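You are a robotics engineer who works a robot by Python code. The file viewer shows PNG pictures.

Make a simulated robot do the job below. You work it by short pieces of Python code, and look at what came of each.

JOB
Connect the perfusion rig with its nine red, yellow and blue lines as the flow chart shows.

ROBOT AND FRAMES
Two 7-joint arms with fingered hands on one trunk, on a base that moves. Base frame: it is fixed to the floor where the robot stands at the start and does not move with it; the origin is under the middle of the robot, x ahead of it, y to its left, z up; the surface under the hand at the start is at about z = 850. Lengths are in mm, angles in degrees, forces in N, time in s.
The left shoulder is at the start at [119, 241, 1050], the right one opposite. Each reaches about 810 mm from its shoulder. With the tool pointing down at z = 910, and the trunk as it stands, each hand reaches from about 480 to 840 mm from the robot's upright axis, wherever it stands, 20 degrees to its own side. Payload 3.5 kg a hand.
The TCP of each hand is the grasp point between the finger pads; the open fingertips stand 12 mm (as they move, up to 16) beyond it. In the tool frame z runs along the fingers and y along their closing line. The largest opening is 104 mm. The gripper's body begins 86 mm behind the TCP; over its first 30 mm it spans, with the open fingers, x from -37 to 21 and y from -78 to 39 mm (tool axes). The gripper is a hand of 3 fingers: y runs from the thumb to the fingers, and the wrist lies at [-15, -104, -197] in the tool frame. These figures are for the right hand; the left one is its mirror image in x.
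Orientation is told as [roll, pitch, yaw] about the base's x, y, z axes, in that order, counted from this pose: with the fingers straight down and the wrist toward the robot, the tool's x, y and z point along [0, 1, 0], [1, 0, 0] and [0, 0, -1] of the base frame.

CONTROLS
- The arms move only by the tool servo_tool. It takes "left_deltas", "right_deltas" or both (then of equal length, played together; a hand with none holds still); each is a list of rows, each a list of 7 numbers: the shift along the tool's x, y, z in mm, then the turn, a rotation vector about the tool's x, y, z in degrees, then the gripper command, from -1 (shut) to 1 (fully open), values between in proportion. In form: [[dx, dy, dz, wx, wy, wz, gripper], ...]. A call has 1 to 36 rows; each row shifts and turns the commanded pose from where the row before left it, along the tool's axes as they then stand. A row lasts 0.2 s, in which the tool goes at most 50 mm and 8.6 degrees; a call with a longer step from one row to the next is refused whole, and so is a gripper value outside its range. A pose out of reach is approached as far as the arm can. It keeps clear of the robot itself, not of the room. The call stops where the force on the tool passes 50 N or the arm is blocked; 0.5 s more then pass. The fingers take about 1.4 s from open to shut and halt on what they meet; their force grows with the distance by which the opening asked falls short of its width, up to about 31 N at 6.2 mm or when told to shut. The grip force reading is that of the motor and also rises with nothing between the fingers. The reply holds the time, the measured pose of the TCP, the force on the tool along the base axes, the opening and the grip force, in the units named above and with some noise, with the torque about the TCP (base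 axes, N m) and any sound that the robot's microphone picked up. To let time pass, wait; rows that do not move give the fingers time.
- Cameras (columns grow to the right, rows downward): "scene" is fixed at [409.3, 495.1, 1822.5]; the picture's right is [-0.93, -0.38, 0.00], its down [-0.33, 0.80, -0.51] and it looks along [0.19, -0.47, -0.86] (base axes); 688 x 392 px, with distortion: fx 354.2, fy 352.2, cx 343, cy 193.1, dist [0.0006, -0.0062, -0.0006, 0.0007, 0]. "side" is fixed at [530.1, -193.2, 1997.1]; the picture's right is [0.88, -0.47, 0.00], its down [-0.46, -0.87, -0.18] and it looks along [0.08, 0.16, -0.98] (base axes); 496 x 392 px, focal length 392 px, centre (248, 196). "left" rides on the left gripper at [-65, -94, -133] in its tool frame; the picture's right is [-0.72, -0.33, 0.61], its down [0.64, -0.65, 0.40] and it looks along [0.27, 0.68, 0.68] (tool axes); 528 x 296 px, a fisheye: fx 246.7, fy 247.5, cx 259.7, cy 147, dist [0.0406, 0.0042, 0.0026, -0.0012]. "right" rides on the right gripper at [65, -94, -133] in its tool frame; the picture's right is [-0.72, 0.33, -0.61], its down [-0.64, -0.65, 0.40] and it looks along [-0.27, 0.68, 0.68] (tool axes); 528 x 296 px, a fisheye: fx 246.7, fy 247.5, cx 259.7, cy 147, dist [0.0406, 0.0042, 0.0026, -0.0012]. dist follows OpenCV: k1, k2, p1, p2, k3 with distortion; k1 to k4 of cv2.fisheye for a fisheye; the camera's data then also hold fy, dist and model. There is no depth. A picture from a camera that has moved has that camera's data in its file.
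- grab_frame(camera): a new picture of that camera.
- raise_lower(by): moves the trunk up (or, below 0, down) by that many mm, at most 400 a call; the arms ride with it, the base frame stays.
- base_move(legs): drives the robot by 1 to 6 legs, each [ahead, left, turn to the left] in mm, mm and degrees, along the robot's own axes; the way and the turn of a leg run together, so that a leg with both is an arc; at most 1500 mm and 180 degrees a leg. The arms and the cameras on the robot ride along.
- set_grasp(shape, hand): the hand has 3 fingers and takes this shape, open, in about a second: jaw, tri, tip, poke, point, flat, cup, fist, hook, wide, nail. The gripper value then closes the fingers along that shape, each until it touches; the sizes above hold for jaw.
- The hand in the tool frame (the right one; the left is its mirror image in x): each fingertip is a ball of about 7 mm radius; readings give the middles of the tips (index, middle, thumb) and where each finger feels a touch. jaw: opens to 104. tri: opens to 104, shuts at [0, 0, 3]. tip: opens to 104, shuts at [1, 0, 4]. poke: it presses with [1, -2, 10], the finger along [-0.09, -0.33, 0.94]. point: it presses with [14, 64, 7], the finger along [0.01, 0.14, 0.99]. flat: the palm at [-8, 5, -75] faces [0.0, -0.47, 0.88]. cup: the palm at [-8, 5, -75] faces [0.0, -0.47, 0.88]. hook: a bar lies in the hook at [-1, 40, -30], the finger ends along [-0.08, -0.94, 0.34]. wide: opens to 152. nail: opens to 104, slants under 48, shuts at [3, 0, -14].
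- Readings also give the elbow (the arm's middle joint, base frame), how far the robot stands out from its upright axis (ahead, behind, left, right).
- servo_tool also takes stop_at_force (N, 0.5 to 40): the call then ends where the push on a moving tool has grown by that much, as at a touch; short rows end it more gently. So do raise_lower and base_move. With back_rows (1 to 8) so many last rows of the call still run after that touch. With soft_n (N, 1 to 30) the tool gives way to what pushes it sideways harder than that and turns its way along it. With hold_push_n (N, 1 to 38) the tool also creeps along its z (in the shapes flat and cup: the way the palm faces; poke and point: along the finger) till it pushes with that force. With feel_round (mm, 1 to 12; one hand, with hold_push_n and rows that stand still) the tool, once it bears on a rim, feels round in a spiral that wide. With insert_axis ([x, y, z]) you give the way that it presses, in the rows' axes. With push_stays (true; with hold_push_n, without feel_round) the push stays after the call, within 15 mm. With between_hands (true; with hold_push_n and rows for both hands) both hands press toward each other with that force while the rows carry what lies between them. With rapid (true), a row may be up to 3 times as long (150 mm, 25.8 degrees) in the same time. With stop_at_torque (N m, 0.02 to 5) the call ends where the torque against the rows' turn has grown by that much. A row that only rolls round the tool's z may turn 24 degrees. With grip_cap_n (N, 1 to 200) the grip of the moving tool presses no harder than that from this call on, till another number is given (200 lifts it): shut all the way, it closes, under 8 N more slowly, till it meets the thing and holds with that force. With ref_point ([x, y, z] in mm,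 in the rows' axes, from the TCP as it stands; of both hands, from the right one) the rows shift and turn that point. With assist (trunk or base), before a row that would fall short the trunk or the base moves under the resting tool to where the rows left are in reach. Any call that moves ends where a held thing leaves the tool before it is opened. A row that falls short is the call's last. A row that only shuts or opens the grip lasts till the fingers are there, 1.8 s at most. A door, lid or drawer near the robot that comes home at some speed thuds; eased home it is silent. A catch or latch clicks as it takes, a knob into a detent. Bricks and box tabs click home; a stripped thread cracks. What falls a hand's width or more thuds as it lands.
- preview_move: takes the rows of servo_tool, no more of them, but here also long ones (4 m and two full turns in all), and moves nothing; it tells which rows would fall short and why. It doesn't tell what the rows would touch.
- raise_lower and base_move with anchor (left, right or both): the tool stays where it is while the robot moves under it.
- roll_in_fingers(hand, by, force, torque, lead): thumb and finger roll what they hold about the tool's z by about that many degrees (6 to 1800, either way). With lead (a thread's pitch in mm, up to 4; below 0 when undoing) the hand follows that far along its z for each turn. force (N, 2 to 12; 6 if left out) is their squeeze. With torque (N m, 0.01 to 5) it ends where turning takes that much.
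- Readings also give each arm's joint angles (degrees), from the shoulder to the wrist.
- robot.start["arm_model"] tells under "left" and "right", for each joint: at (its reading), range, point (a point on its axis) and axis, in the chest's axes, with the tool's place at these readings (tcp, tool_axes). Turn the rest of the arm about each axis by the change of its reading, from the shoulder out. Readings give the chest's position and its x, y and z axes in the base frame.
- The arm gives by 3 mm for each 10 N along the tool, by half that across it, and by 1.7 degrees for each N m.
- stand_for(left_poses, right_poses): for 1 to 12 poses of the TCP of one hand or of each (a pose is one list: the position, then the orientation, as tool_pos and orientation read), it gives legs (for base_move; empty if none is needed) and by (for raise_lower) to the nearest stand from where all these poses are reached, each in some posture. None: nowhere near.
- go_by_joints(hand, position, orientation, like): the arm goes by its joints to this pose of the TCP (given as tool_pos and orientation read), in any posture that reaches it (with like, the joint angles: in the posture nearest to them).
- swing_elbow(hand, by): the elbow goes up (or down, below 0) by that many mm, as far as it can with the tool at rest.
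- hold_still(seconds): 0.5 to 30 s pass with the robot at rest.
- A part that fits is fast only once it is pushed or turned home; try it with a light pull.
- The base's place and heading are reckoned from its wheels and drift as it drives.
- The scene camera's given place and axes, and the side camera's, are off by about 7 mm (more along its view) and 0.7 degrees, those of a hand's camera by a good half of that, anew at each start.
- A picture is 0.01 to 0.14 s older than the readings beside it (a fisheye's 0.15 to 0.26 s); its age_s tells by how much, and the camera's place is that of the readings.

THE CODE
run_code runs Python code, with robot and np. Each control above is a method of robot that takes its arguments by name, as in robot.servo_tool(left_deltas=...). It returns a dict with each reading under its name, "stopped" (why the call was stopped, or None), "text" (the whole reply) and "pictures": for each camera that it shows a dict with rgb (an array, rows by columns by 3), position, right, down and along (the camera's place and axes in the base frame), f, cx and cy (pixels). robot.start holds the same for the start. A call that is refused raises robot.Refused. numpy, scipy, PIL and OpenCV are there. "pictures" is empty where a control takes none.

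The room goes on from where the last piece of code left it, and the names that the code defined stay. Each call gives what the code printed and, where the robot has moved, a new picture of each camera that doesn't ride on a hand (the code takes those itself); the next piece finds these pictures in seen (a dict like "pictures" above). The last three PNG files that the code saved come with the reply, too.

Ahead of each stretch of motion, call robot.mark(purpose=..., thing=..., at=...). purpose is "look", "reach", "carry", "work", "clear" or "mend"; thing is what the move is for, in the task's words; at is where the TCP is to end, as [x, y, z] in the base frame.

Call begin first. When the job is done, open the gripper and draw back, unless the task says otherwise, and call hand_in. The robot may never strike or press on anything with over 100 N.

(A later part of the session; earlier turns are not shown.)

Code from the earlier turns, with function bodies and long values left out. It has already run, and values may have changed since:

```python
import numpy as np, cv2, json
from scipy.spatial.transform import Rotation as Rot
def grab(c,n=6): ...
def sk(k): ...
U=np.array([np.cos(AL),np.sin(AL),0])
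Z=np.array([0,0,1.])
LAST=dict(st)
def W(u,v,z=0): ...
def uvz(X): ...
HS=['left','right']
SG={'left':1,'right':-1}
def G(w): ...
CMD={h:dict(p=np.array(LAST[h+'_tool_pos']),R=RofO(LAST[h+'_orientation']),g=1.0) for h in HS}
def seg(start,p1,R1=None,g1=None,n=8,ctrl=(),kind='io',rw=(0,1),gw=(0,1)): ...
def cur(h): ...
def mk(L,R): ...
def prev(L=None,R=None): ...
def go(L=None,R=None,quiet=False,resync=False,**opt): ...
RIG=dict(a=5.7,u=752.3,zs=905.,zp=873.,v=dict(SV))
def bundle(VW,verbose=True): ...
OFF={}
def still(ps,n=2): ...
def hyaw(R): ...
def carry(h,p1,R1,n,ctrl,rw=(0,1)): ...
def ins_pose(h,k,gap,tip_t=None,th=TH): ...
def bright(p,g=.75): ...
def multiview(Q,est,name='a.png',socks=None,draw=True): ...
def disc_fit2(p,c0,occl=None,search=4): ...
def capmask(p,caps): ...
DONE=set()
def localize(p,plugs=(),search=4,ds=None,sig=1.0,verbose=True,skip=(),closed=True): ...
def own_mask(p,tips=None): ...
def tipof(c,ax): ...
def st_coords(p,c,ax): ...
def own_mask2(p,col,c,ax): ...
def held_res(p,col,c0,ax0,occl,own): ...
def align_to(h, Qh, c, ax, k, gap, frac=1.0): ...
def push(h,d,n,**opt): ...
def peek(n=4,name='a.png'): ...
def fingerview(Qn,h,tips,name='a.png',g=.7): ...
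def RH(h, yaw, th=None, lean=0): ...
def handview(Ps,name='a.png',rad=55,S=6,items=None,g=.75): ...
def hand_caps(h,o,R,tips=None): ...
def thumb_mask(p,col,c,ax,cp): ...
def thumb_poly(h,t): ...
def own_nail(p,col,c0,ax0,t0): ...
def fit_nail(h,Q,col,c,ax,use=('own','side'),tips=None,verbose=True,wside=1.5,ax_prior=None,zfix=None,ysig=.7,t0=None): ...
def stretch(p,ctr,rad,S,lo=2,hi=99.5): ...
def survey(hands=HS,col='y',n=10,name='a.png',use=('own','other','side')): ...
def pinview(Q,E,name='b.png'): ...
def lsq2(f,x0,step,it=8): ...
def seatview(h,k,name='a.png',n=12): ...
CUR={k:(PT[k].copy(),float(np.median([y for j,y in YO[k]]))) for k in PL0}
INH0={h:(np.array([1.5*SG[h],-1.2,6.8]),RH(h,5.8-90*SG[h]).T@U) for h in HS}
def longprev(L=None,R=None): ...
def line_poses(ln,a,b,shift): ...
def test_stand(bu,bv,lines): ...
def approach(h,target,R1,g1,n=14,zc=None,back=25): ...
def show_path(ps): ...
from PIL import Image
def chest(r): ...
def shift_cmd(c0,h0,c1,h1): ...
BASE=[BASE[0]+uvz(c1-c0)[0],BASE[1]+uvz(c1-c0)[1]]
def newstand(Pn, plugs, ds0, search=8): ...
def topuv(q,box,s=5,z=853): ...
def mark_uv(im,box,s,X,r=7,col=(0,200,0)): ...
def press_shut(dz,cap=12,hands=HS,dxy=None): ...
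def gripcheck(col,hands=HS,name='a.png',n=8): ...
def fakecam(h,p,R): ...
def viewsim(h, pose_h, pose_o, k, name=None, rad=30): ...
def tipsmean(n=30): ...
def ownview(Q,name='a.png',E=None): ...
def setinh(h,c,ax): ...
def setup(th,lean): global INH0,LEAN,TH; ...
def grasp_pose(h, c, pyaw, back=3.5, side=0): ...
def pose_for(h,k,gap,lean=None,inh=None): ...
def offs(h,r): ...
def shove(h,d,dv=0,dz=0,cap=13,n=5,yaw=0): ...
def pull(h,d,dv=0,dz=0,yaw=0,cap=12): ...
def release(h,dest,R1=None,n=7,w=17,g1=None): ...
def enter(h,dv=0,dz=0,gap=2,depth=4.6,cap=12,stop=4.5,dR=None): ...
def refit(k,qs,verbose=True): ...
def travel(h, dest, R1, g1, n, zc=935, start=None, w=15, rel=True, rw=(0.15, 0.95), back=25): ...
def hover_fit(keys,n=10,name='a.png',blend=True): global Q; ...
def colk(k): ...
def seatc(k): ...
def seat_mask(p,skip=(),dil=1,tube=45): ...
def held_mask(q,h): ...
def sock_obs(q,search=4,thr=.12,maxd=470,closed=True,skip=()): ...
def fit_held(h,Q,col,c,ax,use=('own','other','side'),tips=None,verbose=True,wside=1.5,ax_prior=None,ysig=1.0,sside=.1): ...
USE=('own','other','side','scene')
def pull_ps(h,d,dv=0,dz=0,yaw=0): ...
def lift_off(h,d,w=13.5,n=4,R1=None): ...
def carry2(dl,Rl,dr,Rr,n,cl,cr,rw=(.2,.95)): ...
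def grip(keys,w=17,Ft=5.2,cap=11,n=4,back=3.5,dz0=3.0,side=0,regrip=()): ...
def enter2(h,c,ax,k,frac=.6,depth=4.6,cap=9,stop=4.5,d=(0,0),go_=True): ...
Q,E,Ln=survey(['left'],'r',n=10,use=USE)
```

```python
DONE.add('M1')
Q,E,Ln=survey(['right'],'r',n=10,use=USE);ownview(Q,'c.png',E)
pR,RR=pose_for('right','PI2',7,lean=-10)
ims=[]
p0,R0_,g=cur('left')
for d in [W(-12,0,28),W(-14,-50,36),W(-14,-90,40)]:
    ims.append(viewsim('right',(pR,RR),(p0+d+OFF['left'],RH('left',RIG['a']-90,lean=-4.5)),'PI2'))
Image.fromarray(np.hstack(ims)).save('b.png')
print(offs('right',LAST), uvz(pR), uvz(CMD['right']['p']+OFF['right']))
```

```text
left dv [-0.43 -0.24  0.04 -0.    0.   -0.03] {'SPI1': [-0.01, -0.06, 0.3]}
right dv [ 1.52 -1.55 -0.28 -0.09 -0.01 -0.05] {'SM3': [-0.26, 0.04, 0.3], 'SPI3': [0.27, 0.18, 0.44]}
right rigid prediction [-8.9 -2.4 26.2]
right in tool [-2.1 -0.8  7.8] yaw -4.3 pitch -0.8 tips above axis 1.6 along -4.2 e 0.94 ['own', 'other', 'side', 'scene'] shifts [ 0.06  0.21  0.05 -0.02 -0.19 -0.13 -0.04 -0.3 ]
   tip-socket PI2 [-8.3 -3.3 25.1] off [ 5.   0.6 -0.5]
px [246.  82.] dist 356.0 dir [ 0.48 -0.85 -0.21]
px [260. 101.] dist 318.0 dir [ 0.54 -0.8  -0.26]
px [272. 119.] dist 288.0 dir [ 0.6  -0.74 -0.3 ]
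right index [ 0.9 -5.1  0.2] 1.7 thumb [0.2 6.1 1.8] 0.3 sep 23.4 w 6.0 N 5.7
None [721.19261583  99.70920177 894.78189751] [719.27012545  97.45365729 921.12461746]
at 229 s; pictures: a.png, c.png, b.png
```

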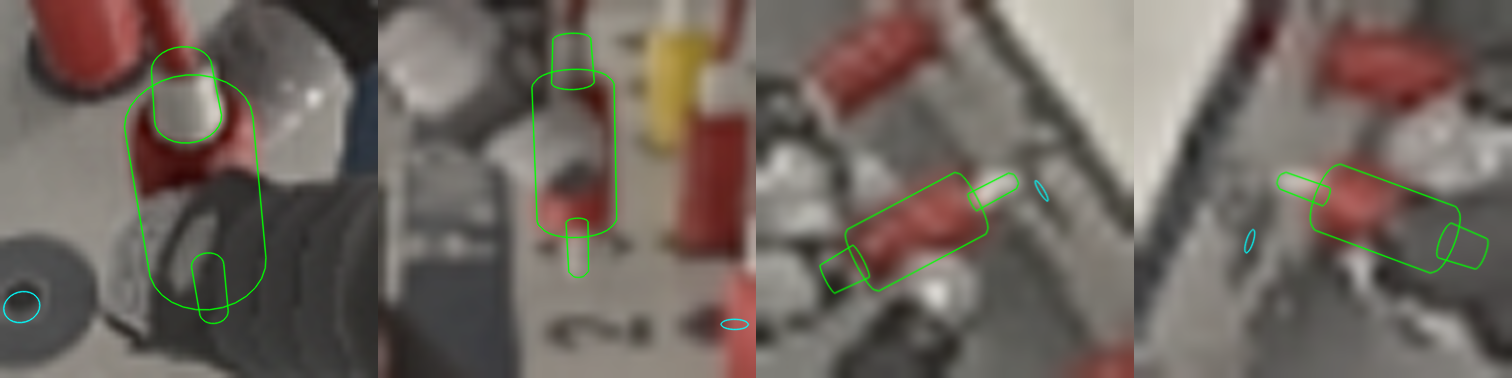

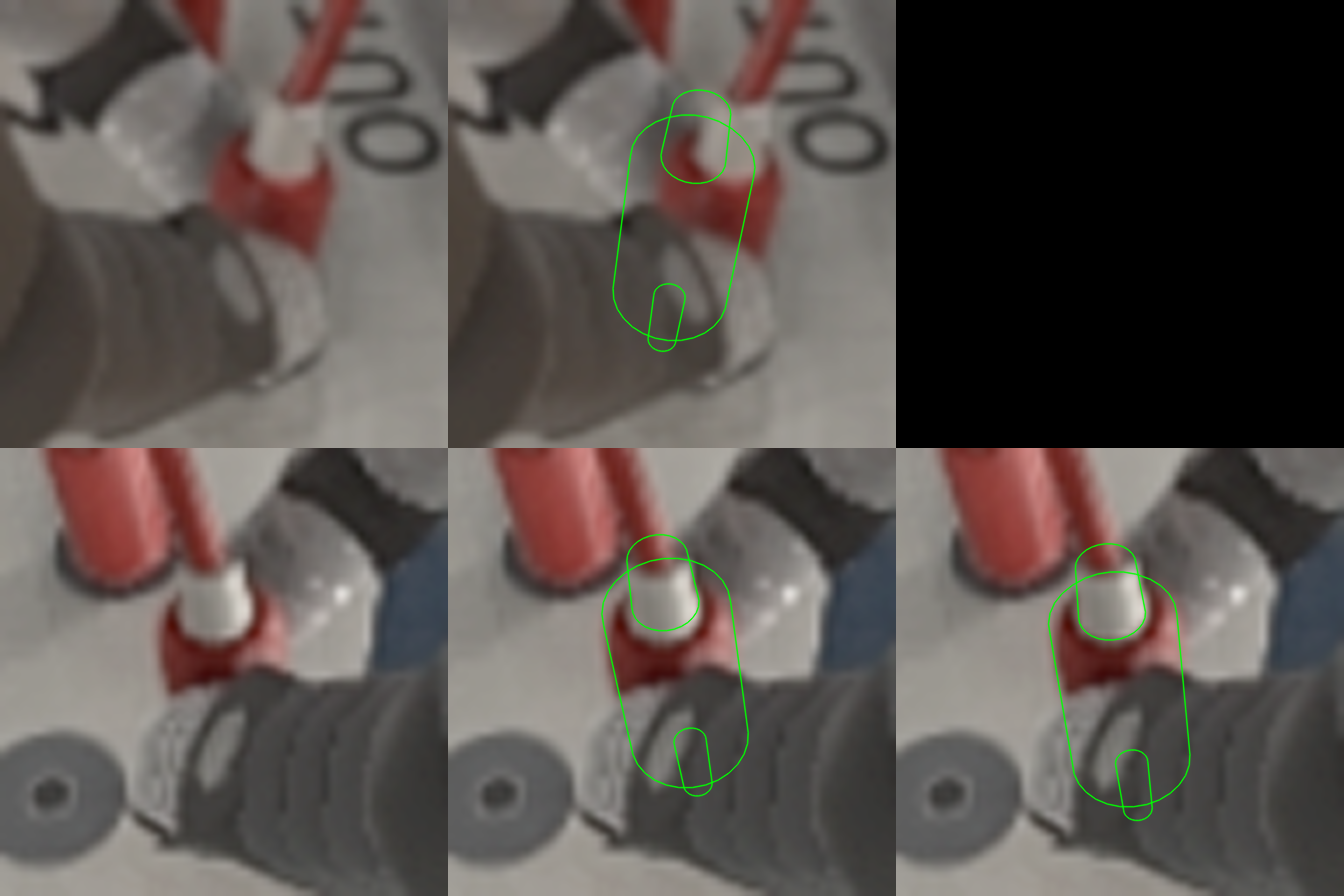

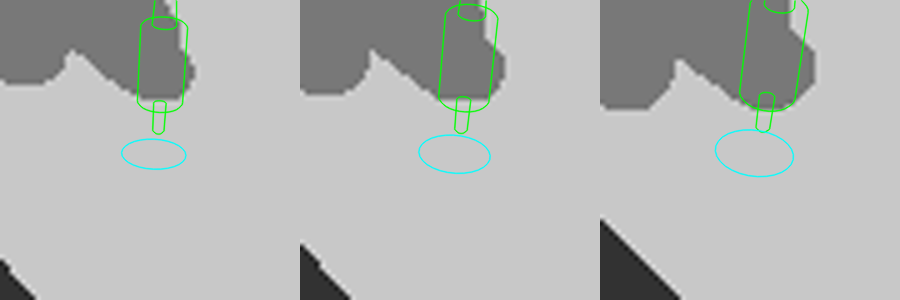

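```python
h='right';c,ax=E[h]
p1,R1=align_to(h,Q[h],c,ax,'PI2',5.5,0.6);setinh(h,c,ax)
pl=lift_off('left',W(-16,-50,38),n=5,R1=RH('left',RIG['a']-90,lean=-4.5))
pr=[cur(h)]+seg(cur(h),p1,R1,None,5)
pl=still(pl,2);pr=still(pr,2)
show_path(pl);show_path(pr);prev(pl,pr)
robot.mark(purpose='carry',thing='red line plug to PUMP IN 2',at=[float(x) for x in p1])
r=go(pl,pr,quiet=True,grip_cap_n=12);print(r['stopped'],r.get('heard'),r.get('right_mean force'),r.get('left_mean force'));offs(h,r)
Q,E,Ln=survey(['right'],'r',n=14,use=USE);pinview(Q,E)
```

```text
[[731, 305, 896, -94], [730, 304, 905, -94], [728, 298, 916, -93], [724, 285, 925, -89], [719, 269, 932, -86], [715, 255, 934, -84], [715, 255, 934, -84], [715, 255, 934, -84]]
[[714, 97, 922, 96], [715, 98, 918, 96], [715, 98, 912, 97], [716, 99, 906, 98], [717, 99, 900, 98], [717, 99, 896, 99], [717, 99, 896, 99], [717, 99, 896, 99]]
left_deltas 8 max step 18.5 4.0
right_deltas 8 max step 6.5 0.7
every row is in reach
left fingertips at the last pose, as now bent (base frame): [[687.0, 317.0, 931.0], [648.0, 329.0, 981.0], [686.0, 338.0, 932.0]]
right fingertips at the last pose, as now bent (base frame): [[704.0, 183.0, 895.0], [669.0, 157.0, 942.0], [708.0, 160.0, 894.0]]
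None None [-0.15, -0.22, 0.17] [0.09, -0.32, -0.16]
right index [ 0.8 -5.7  0.2] 1.7 thumb [0.5 5.6 0.6] -0.2 sep 23.0 w 6.0 N 5.3
left dv [-0.51 -2.05 -0.44  0.02  0.02 -0.04] {'SM1': [-1.36, 0.62, 0.51], 'SM2': [0.19, -0.39, 0.32], 'SM3': [0.22, -0.16, 0.3], 'SPI1': [0.01, 0.13, 0.3], 'PI2': [-0.04, 0.04, 0.25]}
right dv [ 1.16 -0.26  0.51 -0.06 -0.03 -0.04] {'SM3': [-0.23, 0.08, 0.3], 'SPI3': [0.39, 0.03, 0.45]}
right rigid prediction [-7.  -0.1  0.2]
right in tool [-2.6 -1.   7.3] yaw -1.4 pitch -0.7 tips above axis 0.8 along -4.0 e 0.85 ['own', 'other', 'side', 'scene'] shifts [-0.74  0.08 -0.11  0.02 -0.06 -0.01  0.05  0.07]
   tip-socket PI2 [-7.  -0.3  0.7] off [ 3.5  0.4 -0.3]
at 232 s; pictures: scene, side, a.png, b.png
```

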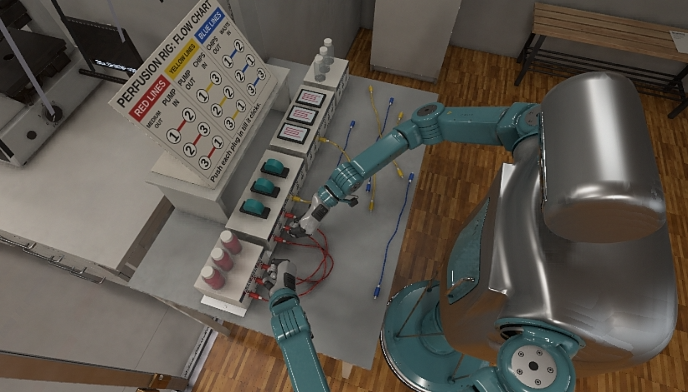

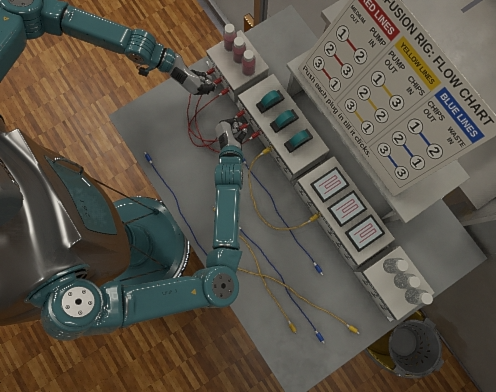

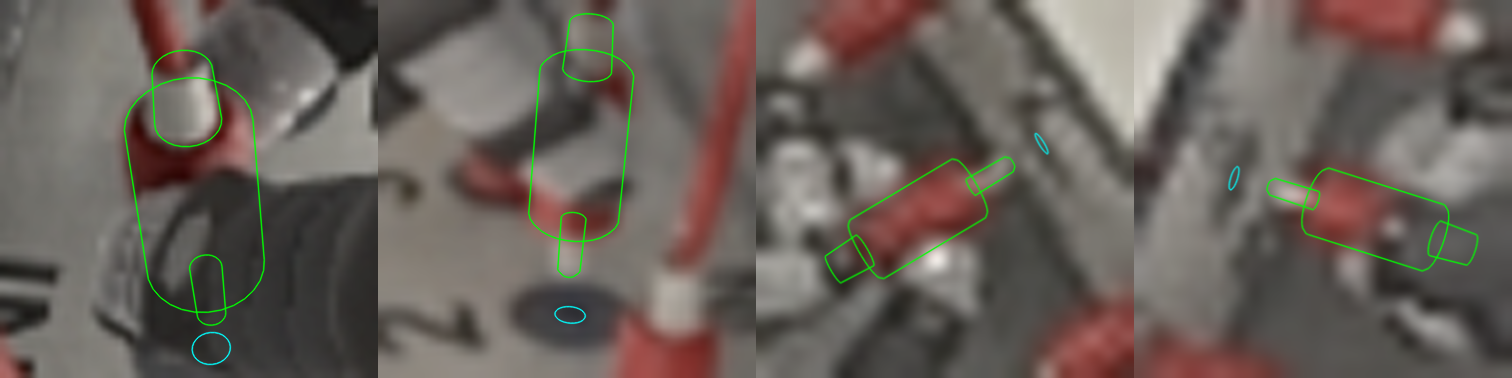

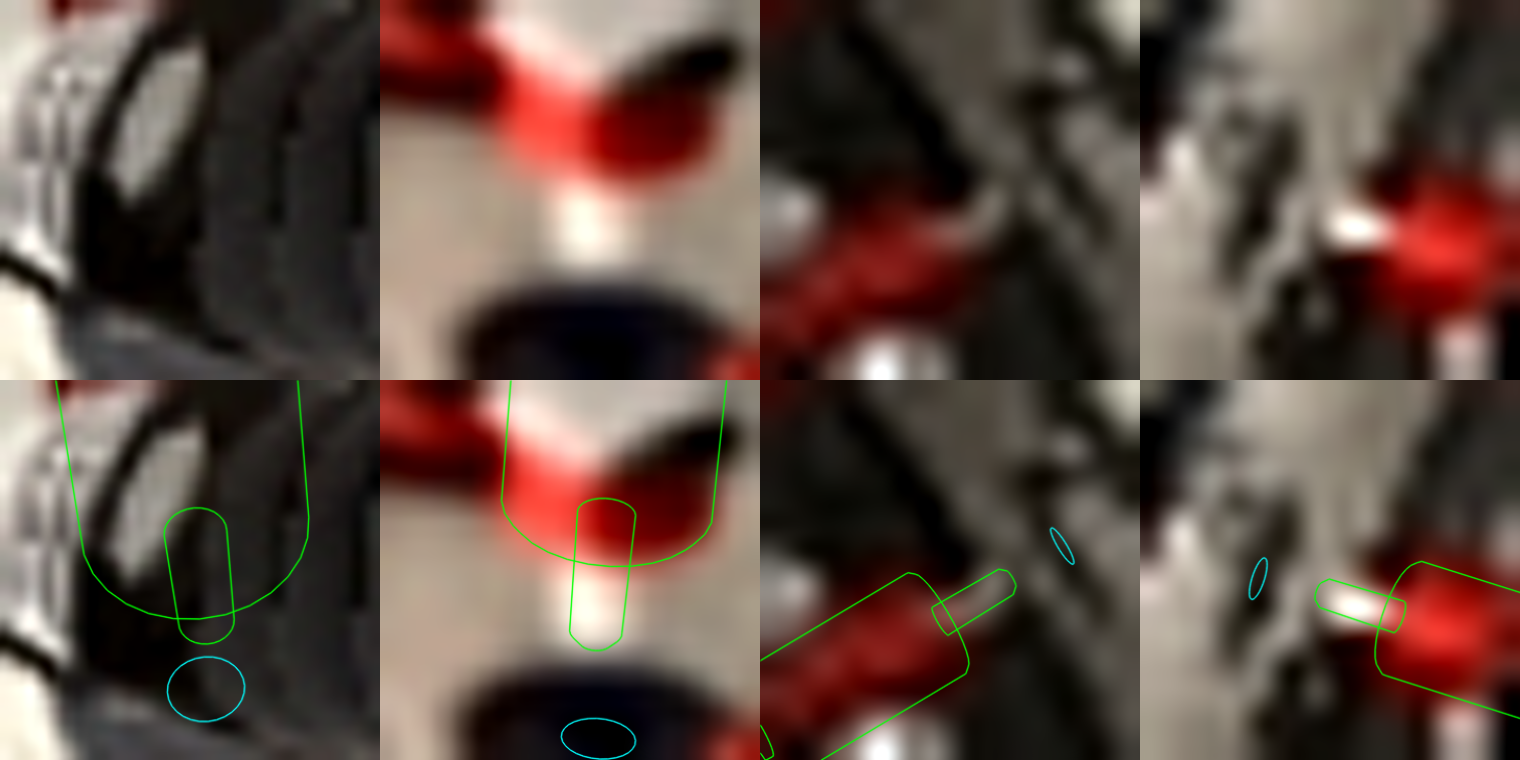

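```python
robot.mark(purpose='work',thing='red line plug into PUMP IN 2',at=[float(x) for x in CMD['right']['p']+U*11.5])
setinh('right',*E['right'])
r=enter('right',0.2,-0.5,7.0,cap=12)
Q,E,Ln=survey(['right'],'r',n=10,use=USE);pinview(Q,E)
```

```text
t 234.3 None
right moved [10.7  1.   1. ] F [-3.2  0.   0. ] [[1.2, 9.0, 4.4], [-7.4, -1.8, -59.3], [-0.9, -12.3, 3.0]] None
right index [-1.  -4.3 -0.1] 0.0 thumb [-0.5  5.7 -0.4] -1.6 sep 21.4 w 5.8 N 12.1
left dv [-0.31 -2.33 -0.41  0.    0.02 -0.03] {'SM1': [-1.11, 0.62, 0.5], 'SM2': [0.25, -0.49, 0.32], 'SM3': [0.2, -0.23, 0.3], 'SPI1': [-0.12, 0.37, 0.3]}
right dv [ 1.31 -0.97 -0.6  -0.12 -0.   -0.05] {'SM3': [-0.36, 0.04, 0.3], 'SPI3': [0.29, 0.11, 0.42]}
right rigid prediction [ 3.3 -0.2  0.6]
right in tool [-1.8 -0.4  7. ] yaw 0.2 pitch 0.8 tips above axis 0.7 along -3.6 e 1.0 ['own', 'other', 'side', 'scene'] shifts [ 0.    0.34  0.02  0.   -0.12 -0.1   0.12 -0.08]
   tip-socket PI2 [2.5 1.  0.9] off [2.3 0.1 0.1]
at 234 s; pictures: scene, side, a.png, b.png
```

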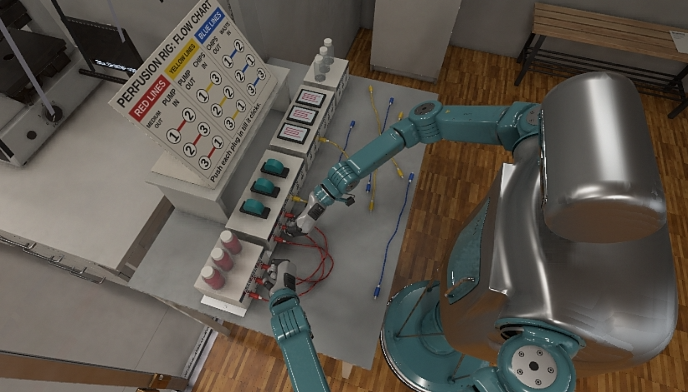

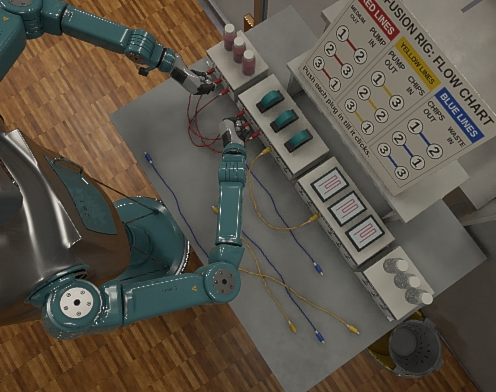

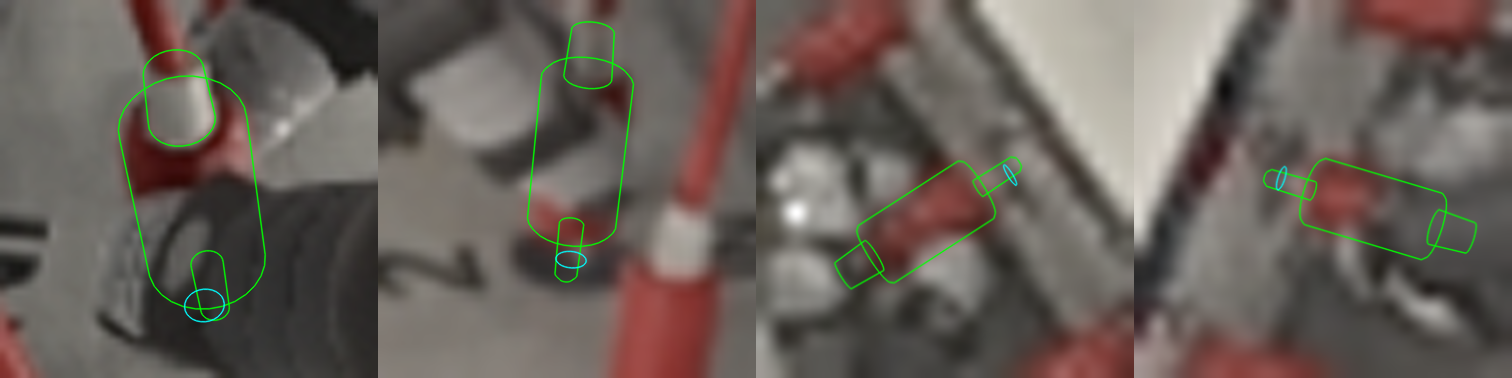

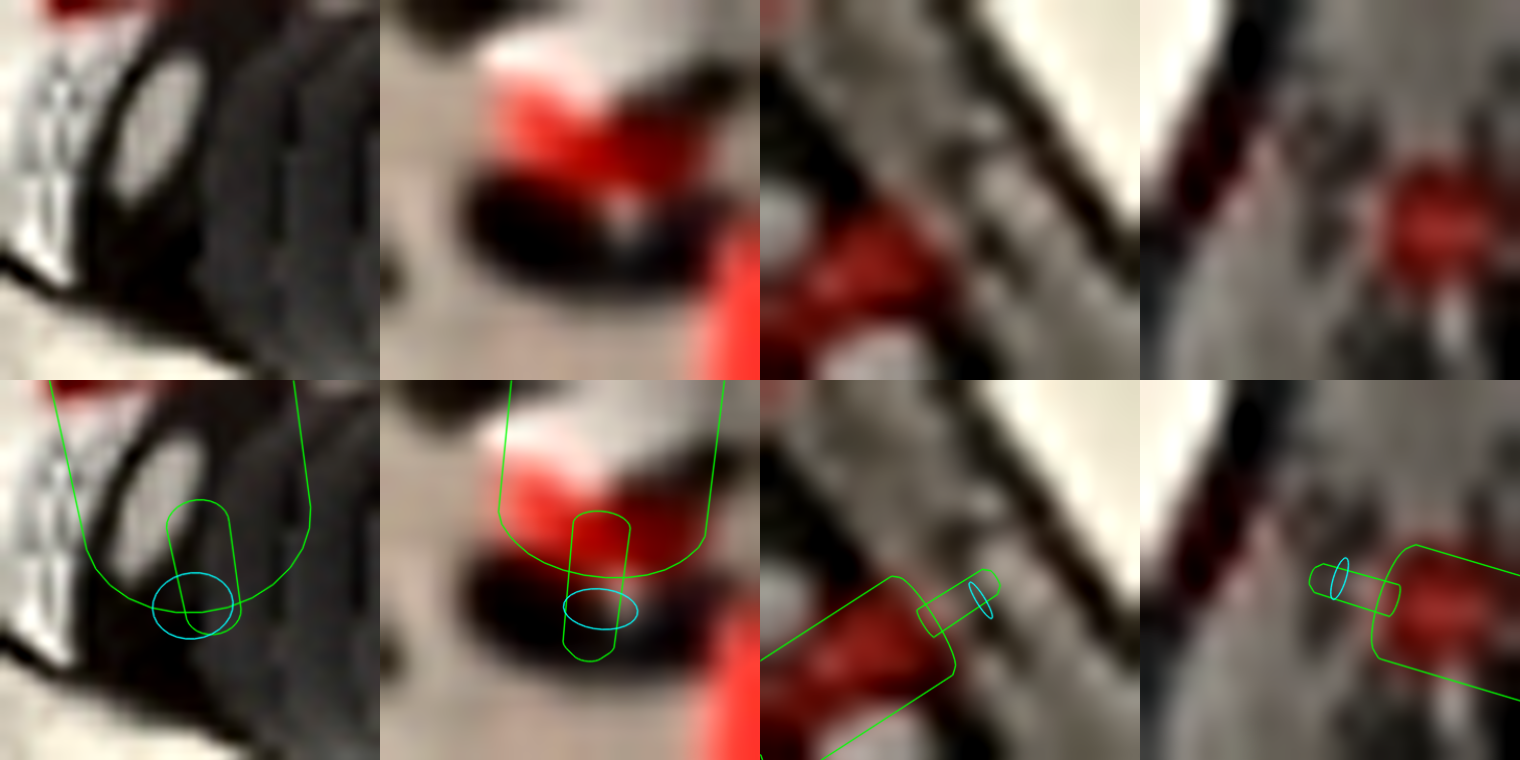

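```python
robot.mark(purpose='work',thing='red line plug into PUMP IN 2',at=[float(x) for x in CMD['right']['p']+U*15])
r=shove('right',15,-1.0,1.0,14,n=5,yaw=4)
if r.get('heard') and 'snap' in str(r.get('heard')):
    robot.mark(purpose='work',thing='light pull on the plug in PUMP IN 2',at=[float(x) for x in CMD['right']['p']-U*12])
    r,F=pull('right',12.5,1,-1.5,yaw=-3)
```

```text
t 235.8 None HEARD snap
right moved [10.6 -2.4 -0.5] F [-16.5  -1.8   2.5] [[1.5, 10.4, 4.7], [-7.4, -1.8, -59.3], [0.5, -11.4, 3.0]]
right index [-0.5 -4.8 -2.1] -1.0 thumb [-0.8  5.9 -0.3] -1.8 sep 21.9 w 6.9 N 14.6
t 237.2 None HEARD None
right moved [-4.2  0.2 -1.2] F [ 2.8 -0.5  0.3]
right index [-0.2 -3.4 -0.4] 0.2 thumb [0.7 5.2 1.9] 0.9 sep 21.6 w 4.9 N 12.7
at 237 s; pictures: scene, side
```

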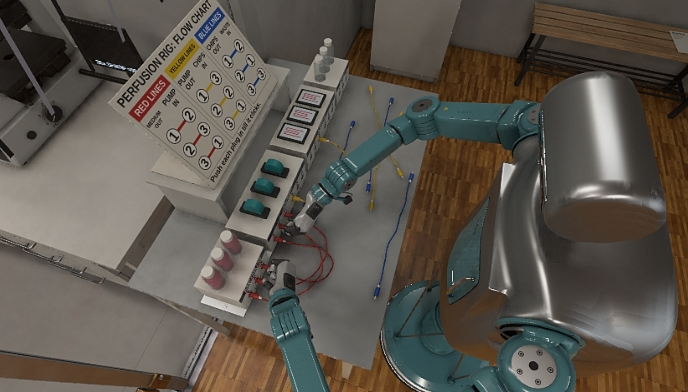

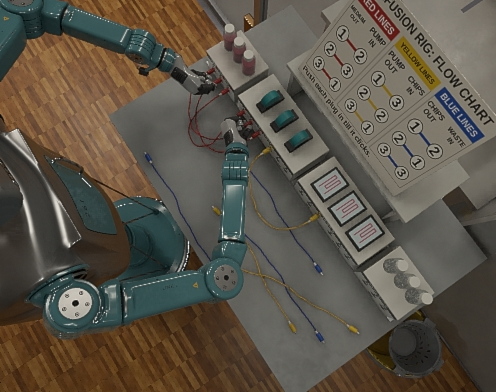

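```python
DONE.add('PI2')
Ps={c:grab(c,14) for c in ['side','scene']}
box=(390,780,-620,260)
ims=[topuv(Ps[c],box,1.7,853) for c in ['side','scene']]
for k in ['Y2L','Y2R','Y3L','Y3R','B1L','B1R','B2L','B2R','B3L','B3R']:
    print(k,uvz(CUR[k][0]).round(1),round(CUR[k][1],1))
    for im in ims: mark_uv(im,box,1.7,CUR[k][0],r=14)
Image.fromarray(np.vstack(ims)).save('a.png')
print(LAST['chest position'],LAST['chest axes'])
print([k for k in LAST.keys()])
```

```text
Y2L [523.9 -63.4 856.6] 106.9
Y2R [ 520.9 -458.3  856.6] -85.4
Y3L [ 466.7 -212.6  856.6] 133.6
Y3R [ 659.9 -557.1  856.6] -62.4
B1L [675.9  29.2 856.6] 95.6
B1R [ 676.  -367.2  856.6] -83.9
B2L [ 550.9 -126.1  856.6] 108.6
B2R [ 570.3 -522.3  856.6] -76.1
B3L [440.4 188.8 856.6] 94.2
B3R [ 428.4 -207.   856.6] -85.1
[160.7, 120.7, 1252.8] [[0.9905, 0.1006, -0.0934], [-0.101, 0.9949, 0.0001], [0.093, 0.0094, 0.9956]]
['stopped', 'text', 't', 'left_tool_pos', 'left_orientation', 'left_wrist_force', 'left_ft_torque', 'left_grip_width', 'left_grasp_force', 'left_shape', 'left_fingertips', 'left_joint angles', 'left_elbow', 'right_tool_pos', 'right_orientation', 'right_wrist_force', 'right_ft_torque', 'right_grip_width', 'right_grasp_force', 'right_shape', 'right_fingertips', 'right_joint angles', 'right_elbow', 'trunk travel left (down, up)', 'robot x, y, heading', 'stands out', 'chest position', 'chest axes', 'pictures', 'arm_model', "left joints allow a turn about the tool's z of", "right joints allow a turn about the tool's z of", 'left_mean force', 'right_mean force', 'stopped in row 7 (left hand)', 'left_touch', 'right_touch', 'stopped in row 5 (right hand)', 'stopped in row 7 (right hand)', 'heard', 'stopped in row 8 (left hand)', 'stopped in row 12 (left hand)', 'stopped in row 15 (right hand)']
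at 237 s; pictures: a.png
```

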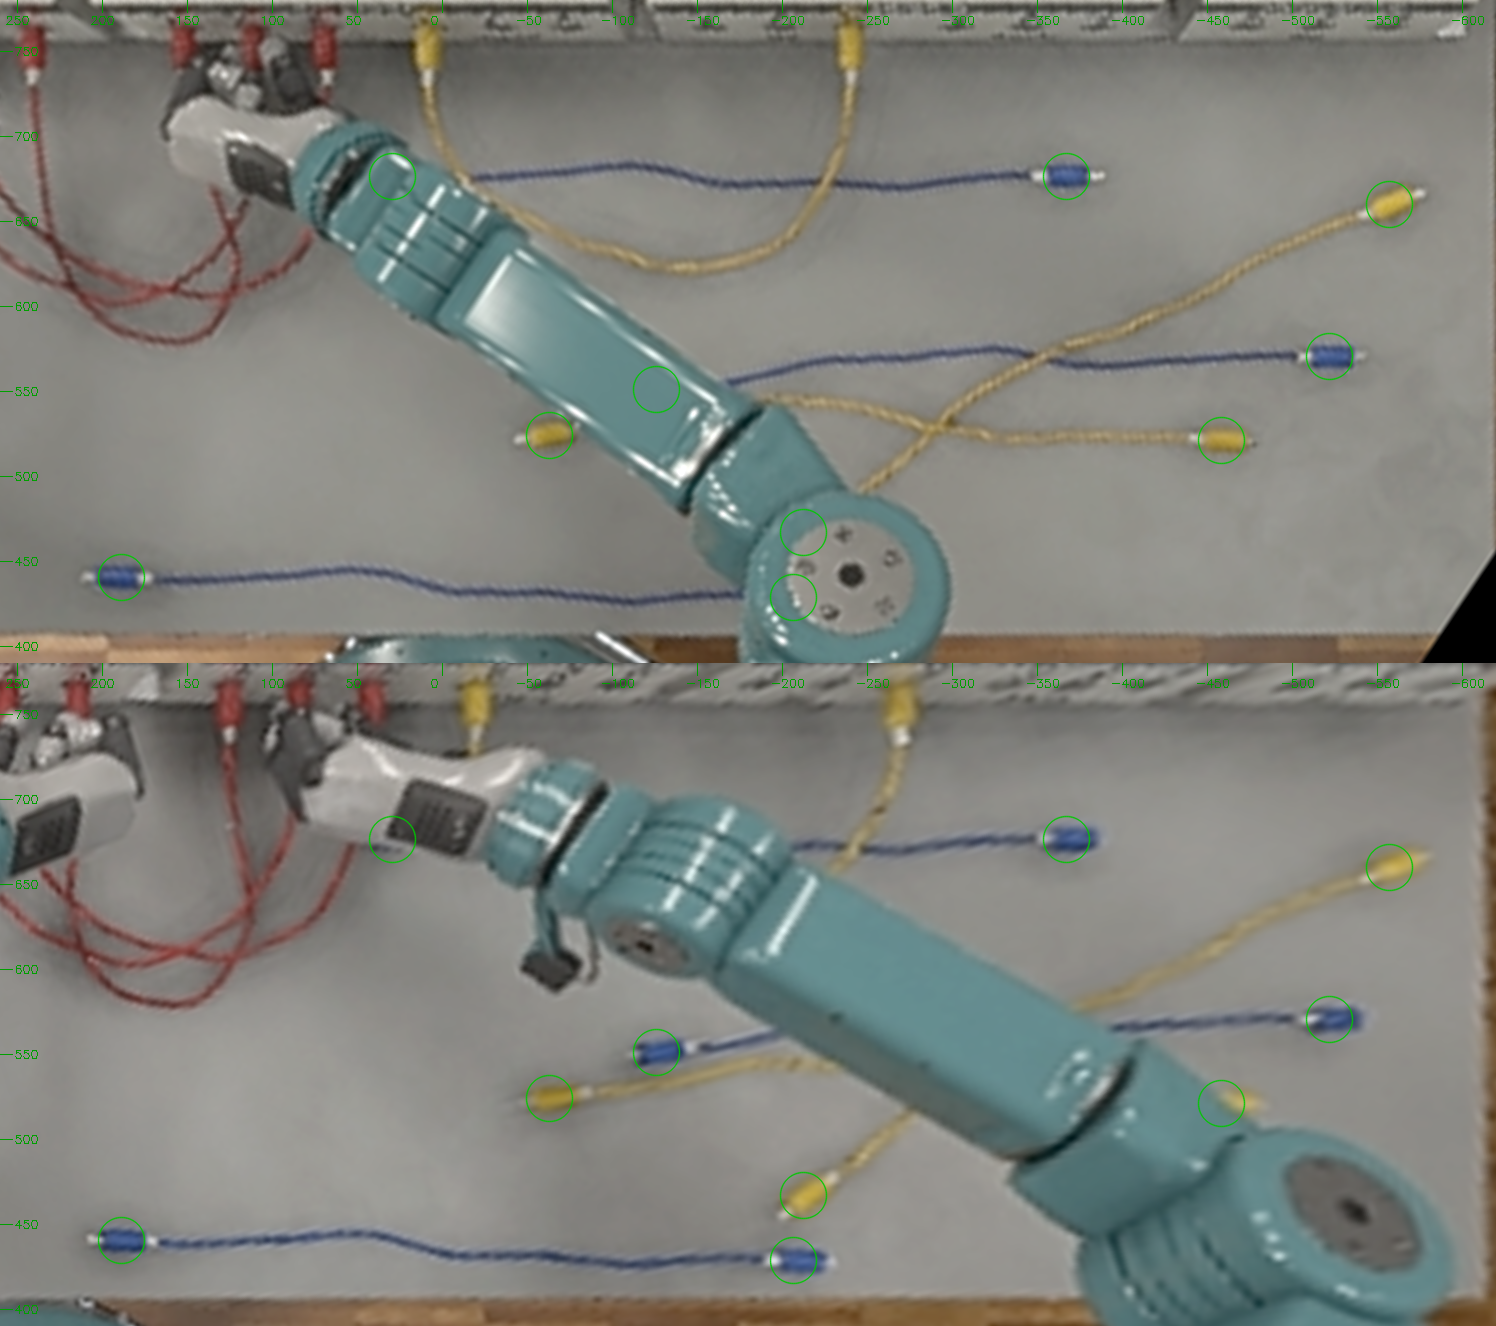

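```python
print(LAST['stands out'],LAST['robot x, y, heading'],LAST['trunk travel left (down, up)'])
bx,by,bh=LAST['robot x, y, heading'];B0=np.array([bx,by,0.]);print(uvz(B0))
def tocur(p,R,bu,bv,dh):
    # where a world pose would lie if the base stood at (bu,bv) turned by dh, told in the present stand
    Rz=Rot.from_euler('z',-dh,degrees=True).as_matrix();return Rz@(p-W(bu,bv))+W(BASE[0],BASE[1]),Rz@R
def pick_poses(ln):
    ps={}
    for h,k in (('left',ln+'L'),('right',ln+'R')):
        gp,gR=grasp_pose(h,*CUR[k]);ps[h]=[(gp+Z*70,gR),(gp-4*Z,gR),(gp+Z*60,gR)]
    return ps
def ins_poses(a,b):
    ps={}
    for h,s in (('left',a),('right',b)):
        p1,R1=pose_for(h,s,-22,lean=-10,inh=INH0[h]);R2=Rot.from_euler('z',-10*SG[h],degrees=True).as_matrix()@R1
        ps[h]=[(p1-U*60+Z*20,R1),(p1-U*30,R1),(p1,R2)]
    return ps
def tst(ps,bu,bv,dh,hands=HS):
    q={h:[(*tocur(p,R,bu,bv,dh),0) for p,R in ps[h]] if h in hands else None for h in HS}
    t=robot.preview_move(**mk(q['left'],q['right']))['text'].split('\n')[0]
    return 'ok' if 'every row' in t else t[t.find('short:')+7:][:110]
py3=pick_poses('Y3');iy=ins_poses('PO2','CI2')
for bu,bv,dh in [(140,-250,0),(140,-300,0),(140,-250,15),(140,-300,15),(140,-350,15),(140,-300,25),(140,-400,25),(140,-500,25),(100,-300,15),(100,-250,0)]:
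    print(bu,bv,dh,'pick:',tst(py3,bu,bv,dh),'| ins:',tst(iy,bu,bv,dh))
```

```text
[613.0, 240.0, 518.0, 412.0] [129.4, 117.5, 5.7] [-346.0, 408.0]
[140.64283889 103.7795831    0.        ]
140 -250 0 pick: row 1, 2, 3 (row 1: joint 2, 6 at its end (1 is at the shoulder); short by 5.0 mm and 2.0 degrees; the last po | ins: ok
140 -300 0 pick: ok | ins: ok
140 -250 15 pick: row 1, 2, 3 (row 1: joint 2, 6 at its end (1 is at the shoulder); short by 64.0 mm and 22.0 degrees; no clear  | ins: ok
140 -300 15 pick: row 1, 2, 3 (row 1: joint 2, 6 at its end (1 is at the shoulder); short by 29.0 mm and 11.0 degrees; no clear  | ins: ok
140 -350 15 pick: ok | ins: row 3 (row 3: the arm is stretched; short by 10.0 mm and 3.0 degrees; the last pose is in reach with the trunk
140 -300 25 pick: row 1, 2, 3 (row 1: joint 2, 6 at its end (1 is at the shoulder); short by 58.0 mm and 18.0 degrees; no clear  | ins: row 3 (row 3: the arm is stretched; short by 24.0 mm and 7.0 degrees; the last pose is in reach with the trunk
140 -400 25 pick: ok | ins: row 2, 3 (row 2: the arm is stretched; short by 24.0 mm and 0.0 degrees; the last pose is in reach with the tr
140 -500 25 pick: ok | ins: row 1, 2, 3 (row 1: the arm is stretched; short by 24.0 mm and 5.0 degrees; the last pose is in reach with the
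100 -300 15 pick: row 1, 2, 3 (row 1: joint 2, 6 at its end (1 is at the shoulder); short by 24.0 mm and 10.0 degrees; no clear  | ins: row 3 (row 3: the arm is stretched; short by 21.0 mm and 7.0 degrees; the last pose is in reach with the trunk
100 -250 0 pick: row 2, 3 (row 2: joint 2, 6 at its end (1 is at the shoulder); short by 61.0 mm and 0.0 degrees; the last pose | ins: ok
at 237 s; pictures: scene, side
```

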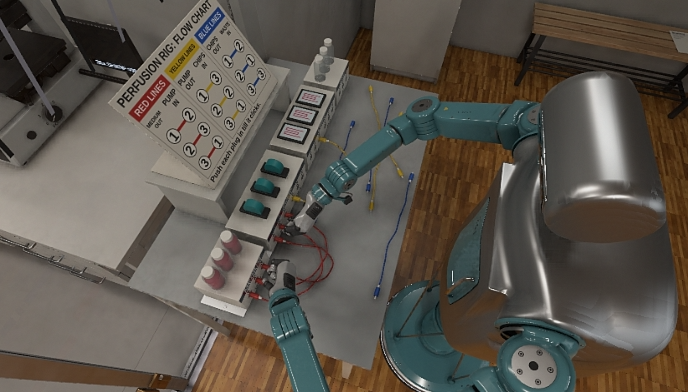

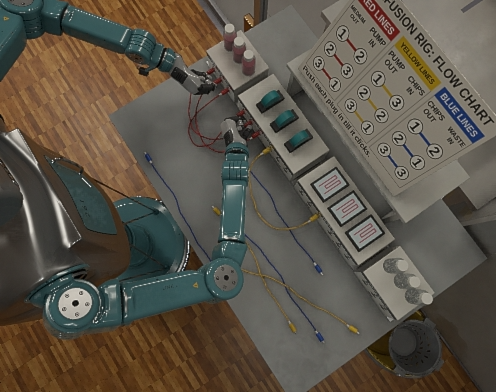

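```python
T={'Y3':py3,'Y2':pick_poses('Y2'),'B2':pick_poses('B2'),'iY2':iy,'iY1':ins_poses('PO3','CI1'),'iB1':ins_poses('CO1','W2'),'iB2':ins_poses('CO2','W1'),'iB3':ins_poses('CO3','W3')}
for bu,bv,dh in [(140,-300,0),(140,-280,0),(140,-320,0),(155,-310,0),(140,-280,-8),(140,-300,-8)]:
    print(bu,bv,dh)
    for k,ps in T.items():
        s=tst(ps,bu,bv,dh)
        if s!='ok': print('    ',k,s,'| L',tst(ps,bu,bv,dh,['left'])[:60],'| R',tst(ps,bu,bv,dh,['right'])[:60])
```

```text
140 -300 0
140 -280 0
140 -320 0
155 -310 0
140 -280 -8
     Y3 row 1, 2, 3 (row 1: the arm would meet the robot's body; short by 74.0 mm and 38.0 degrees; another posture of | L row 1, 2, 3 (row 1: the arm would meet the robot's body; sho | R ok
140 -300 -8
at 237 s; pictures: scene, side
```

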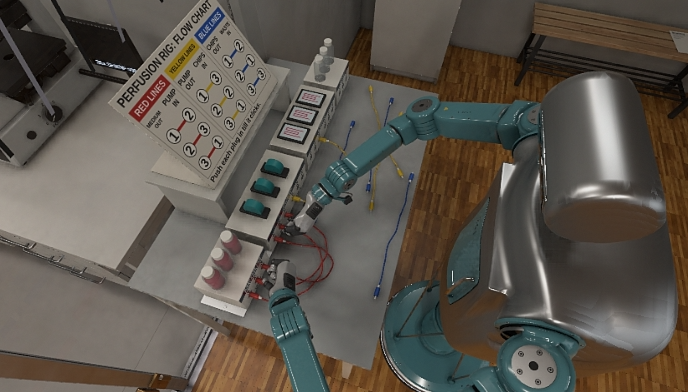

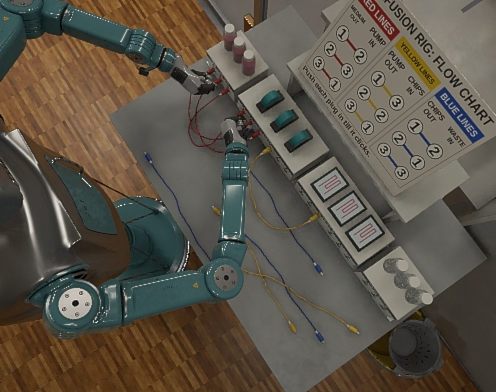

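```python
NB=(141,-310);sh=W(NB[0]-BASE[0],NB[1]-BASE[1])
gl=grasp_pose('left',*CUR['Y3L']);gr=grasp_pose('right',*CUR['Y3R'])
dl=gl[0]+Z*85-sh-OFF['left'];dr=gr[0]+Z*85-sh-OFF['right']
p0,R0_,g=cur('right');a=[(p0,R0_,G(13.5))]
pr=a+seg(a[0],dr,gr[1],G(17),19,[p0+W(-4,0,45),p0+W(-20,0,70),dr+W(0,90,15)],'io',(.25,1),(.4,.8))
p0,R0_,g=cur('left')
pl=seg(cur('left'),dl,gl[1],G(17),20,[p0+W(-60,0,30),dl+W(60,20,20)],'io',(0,1),(.4,.8))
show_path(pl);show_path(pr);r=prev(pl,pr)
```

```text
[[709, 255, 937, -81], [703, 255, 940, -76], [694, 254, 943, -71], [684, 253, 946, -65], [672, 251, 949, -59], [658, 249, 952, -52], [642, 246, 955, -44], [625, 242, 957, -37], [608, 238, 959, -28], [589, 234, 960, -20], [571, 229, 960, -12], [553, 224, 960, -4], [536, 220, 959, 4], [521, 215, 958, 11], [507, 211, 957, 18], [495, 207, 955, 25], [484, 204, 953, 31], [476, 202, 951, 36], [469, 199, 949, 40], [464, 198, 947, 44]]
[[731, 100, 895, 100], [731, 100, 901, 100], [730, 99, 907, 100], [728, 99, 913, 100], [726, 97, 921, 100], [724, 95, 928, 100], [720, 90, 935, 97], [715, 82, 941, 91], [709, 71, 946, 85], [702, 56, 951, 79], [694, 38, 954, 72], [686, 17, 955, 66], [678, -6, 956, 60], [671, -30, 956, 54], [665, -54, 955, 48], [660, -77, 953, 43], [656, -97, 951, 38], [654, -114, 949, 34], [653, -128, 947, 30], [653, -139, 946, 28]]
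left_deltas 20 max step 18.9 8.2
right_deltas 20 max step 25.2 6.5
left hand would fall short: row 14, 15, 16, 17, 18, 19, 20 (row 14: the arm would meet the robot's body; short by 7.0 mm and 3.0 degrees; another posture of the arm reaches the last pose; with assist the robot looks for a place from which the rows are in reach)
left fingertips at the last pose, as now bent (base frame): [[449.0, 255.0, 944.0], [454.0, 218.0, 986.0], [428.0, 235.0, 943.0]]
right fingertips at the last pose, as now bent (base frame): [[673.0, -70.0, 943.0], [642.0, -43.0, 993.0], [655.0, -81.0, 945.0]]
at 237 s; pictures: scene, side
```

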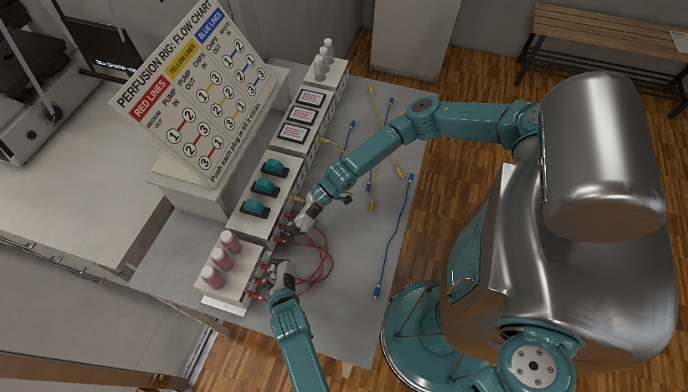

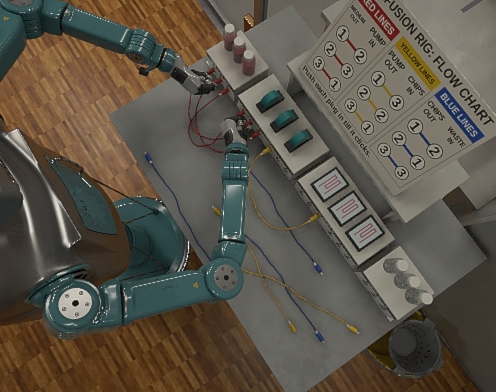

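```python
def txt(L,R):
    t=robot.preview_move(**mk(L,R))['text'].split('\n')[0]
    return 'ok' if 'every row' in t else t[:5]+t[t.find('short:')+6:][:130]
def plan_y3(NB,rw=(0,1),ctl=None,zup=85,dh=0):
    gl=grasp_pose('left',*CUR['Y3L']);gr=grasp_pose('right',*CUR['Y3R'])
    dl,Rl=tocur(gl[0]+Z*zup-OFF['left'],gl[1],*NB,dh);dr,Rr=tocur(gr[0]+Z*zup-OFF['right'],gr[1],*NB,dh)
    p0,R0_,g=cur('right');a=[(p0,R0_,G(13.5))]
    pr=a+seg(a[0],dr,Rr,G(17),21,[p0+W(-4,0,45),p0+W(-20,0,70),dr+W(0,90,15)],'io',(.25,1),(.4,.8))
    p0,R0_,g=cur('left')
    pl=seg(cur('left'),dl,Rl,G(17),22,[p0+W(-60,0,30),dl+(W(60,20,20) if ctl is None else ctl)],'io',rw,(.4,.8))
    pl=pl+seg(pl[-1],dl-Z*(zup+4),n=5);pr=pr+seg(pr[-1],dr-Z*(zup+4),n=5)
    return pl,pr
for NB in [(141,-310),(141,-330),(141,-350),(125,-330),(110,-330),(155,-330)]:
    for rw,ctl,zup in [((0,1),None,85),((0,.8),W(120,0,10),85),((.2,1),W(20,0,10),85),((0,1),None,55)]:
        print(NB,rw,zup,txt(*plan_y3(NB,rw,ctl,zup)))
```

```text
(141, -310) (0, 1) 85 left  row 16, 17, 18, 19, 20, 21, 22 (row 16: the arm would meet the robot's body; short by 14.0 mm and 7.0 degrees; another posture of
(141, -310) (0, 0.8) 85 left  row 14, 15, 16, 17, 18, 19, 20, 21, 22, 23, 24, 25, 26, 27 (row 14: the arm would meet the robot's body; short by 13.0 mm and 7.0
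(141, -310) (0.2, 1) 85 left  row 16, 17, 18, 19, 20, 21, 22, 23, 24, 25, 26, 27 (row 16: the arm would meet the robot's body; short by 6.0 mm and 4.0 degrees;
(141, -310) (0, 1) 55 left  row 16, 17, 18, 19, 20, 21, 22 (row 16: the arm would meet the robot's body; short by 10.0 mm and 5.0 degrees; another posture of
(141, -330) (0, 1) 85 left  row 16, 17, 18, 19, 20, 21, 22 (row 16: the arm would meet the robot's body; short by 10.0 mm and 5.0 degrees; another posture of
(141, -330) (0, 0.8) 85 left  row 14, 15, 16, 17, 18, 19, 20, 21, 22, 23, 24, 25, 26, 27 (row 14: the arm would meet the robot's body; short by 10.0 mm and 6.0
(141, -330) (0.2, 1) 85 left  row 17, 18, 19, 20, 21, 22, 23, 24, 25, 26, 27 (row 17: the arm would meet the robot's body; short by 12.0 mm and 9.0 degrees; an
(141, -330) (0, 1) 55 left  row 16, 17, 18, 19, 20, 21, 22 (row 16: the arm would meet the robot's body; short by 3.0 mm and 2.0 degrees; another posture of 
(141, -350) (0, 1) 85 left  row 16, 17, 18, 19, 20, 21, 22 (row 16: the arm would meet the robot's body; short by 4.0 mm and 2.0 degrees; another posture of 
(141, -350) (0, 0.8) 85 left  row 14, 15, 16, 17, 18, 19, 20, 21, 22, 23, 24, 25, 26, 27 (row 14: the arm would meet the robot's body; short by 6.0 mm and 3.0 
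(141, -350) (0.2, 1) 85 left  row 17, 18, 19, 20, 21, 22, 23, 24, 25, 26, 27 (row 17: the arm would meet the robot's body; short by 7.0 mm and 6.0 degrees; ano
(141, -350) (0, 1) 55 left  row 17, 18, 19, 20, 21, 22 (row 17: the arm would meet the robot's body; short by 10.0 mm and 5.0 degrees; another posture of the
(125, -330) (0, 1) 85 left  row 16, 17, 18, 19, 20, 21, 22 (row 16: the arm would meet the robot's body; short by 7.0 mm and 4.0 degrees; another posture of 
(125, -330) (0, 0.8) 85 left  row 14, 15, 16, 17, 18, 19, 20, 21, 22, 23, 24, 25, 26, 27 (row 14: the arm would meet the robot's body; short by 6.0 mm and 4.0 
(125, -330) (0.2, 1) 85 left  row 17, 18, 19, 20, 21, 22, 23, 24, 25, 26, 27 (row 17: the arm would meet the robot's body; short by 9.0 mm and 8.0 degrees; ano
(125, -330) (0, 1) 55 left  row 17, 18, 19, 20, 21, 22 (row 17: the arm would meet the robot's body; short by 12.0 mm and 6.0 degrees; another posture of the
(110, -330) (0, 1) 85 left  row 16, 17, 18, 19, 20, 21, 22 (row 16: the arm would meet the robot's body; short by 4.0 mm and 2.0 degrees; another posture of 
(110, -330) (0, 0.8) 85 left  row 14, 15, 16, 17, 18, 19, 20, 21, 22, 23, 24, 25, 26, 27 (row 14: the arm would meet the robot's body; short by 3.0 mm and 3.0 
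(110, -330) (0.2, 1) 85 left  row 17, 18, 19, 20, 21, 22, 23, 24, 25, 26, 27 (row 17: the arm would meet the robot's body; short by 8.0 mm and 7.0 degrees; ano
(110, -330) (0, 1) 55 left  row 17, 18, 19, 20, 21, 22 (row 17: the arm would meet the robot's body; short by 10.0 mm and 5.0 degrees; another posture of the
(155, -330) (0, 1) 85 left  row 16, 17, 18, 19, 20, 21, 22 (row 16: the arm would meet the robot's body; short by 13.0 mm and 6.0 degrees; another posture of
(155, -330) (0, 0.8) 85 left  row 14, 15, 16, 17, 18, 19, 20, 21, 22, 23, 24, 25, 26, 27 (row 14: the arm would meet the robot's body; short by 12.0 mm and 6.0
(155, -330) (0.2, 1) 85 left  row 15, 16, 17, 18, 19, 20, 21, 22, 23, 24, 25, 26, 27 (row 15: the arm would meet the robot's body; short by 4.0 mm and 3.0 degr
(155, -330) (0, 1) 55 left  row 16, 17, 18, 19, 20, 21, 22 (row 16: the arm would meet the robot's body; short by 6.0 mm and 3.0 degrees; another posture of
at 237 s; pictures: scene, side
```

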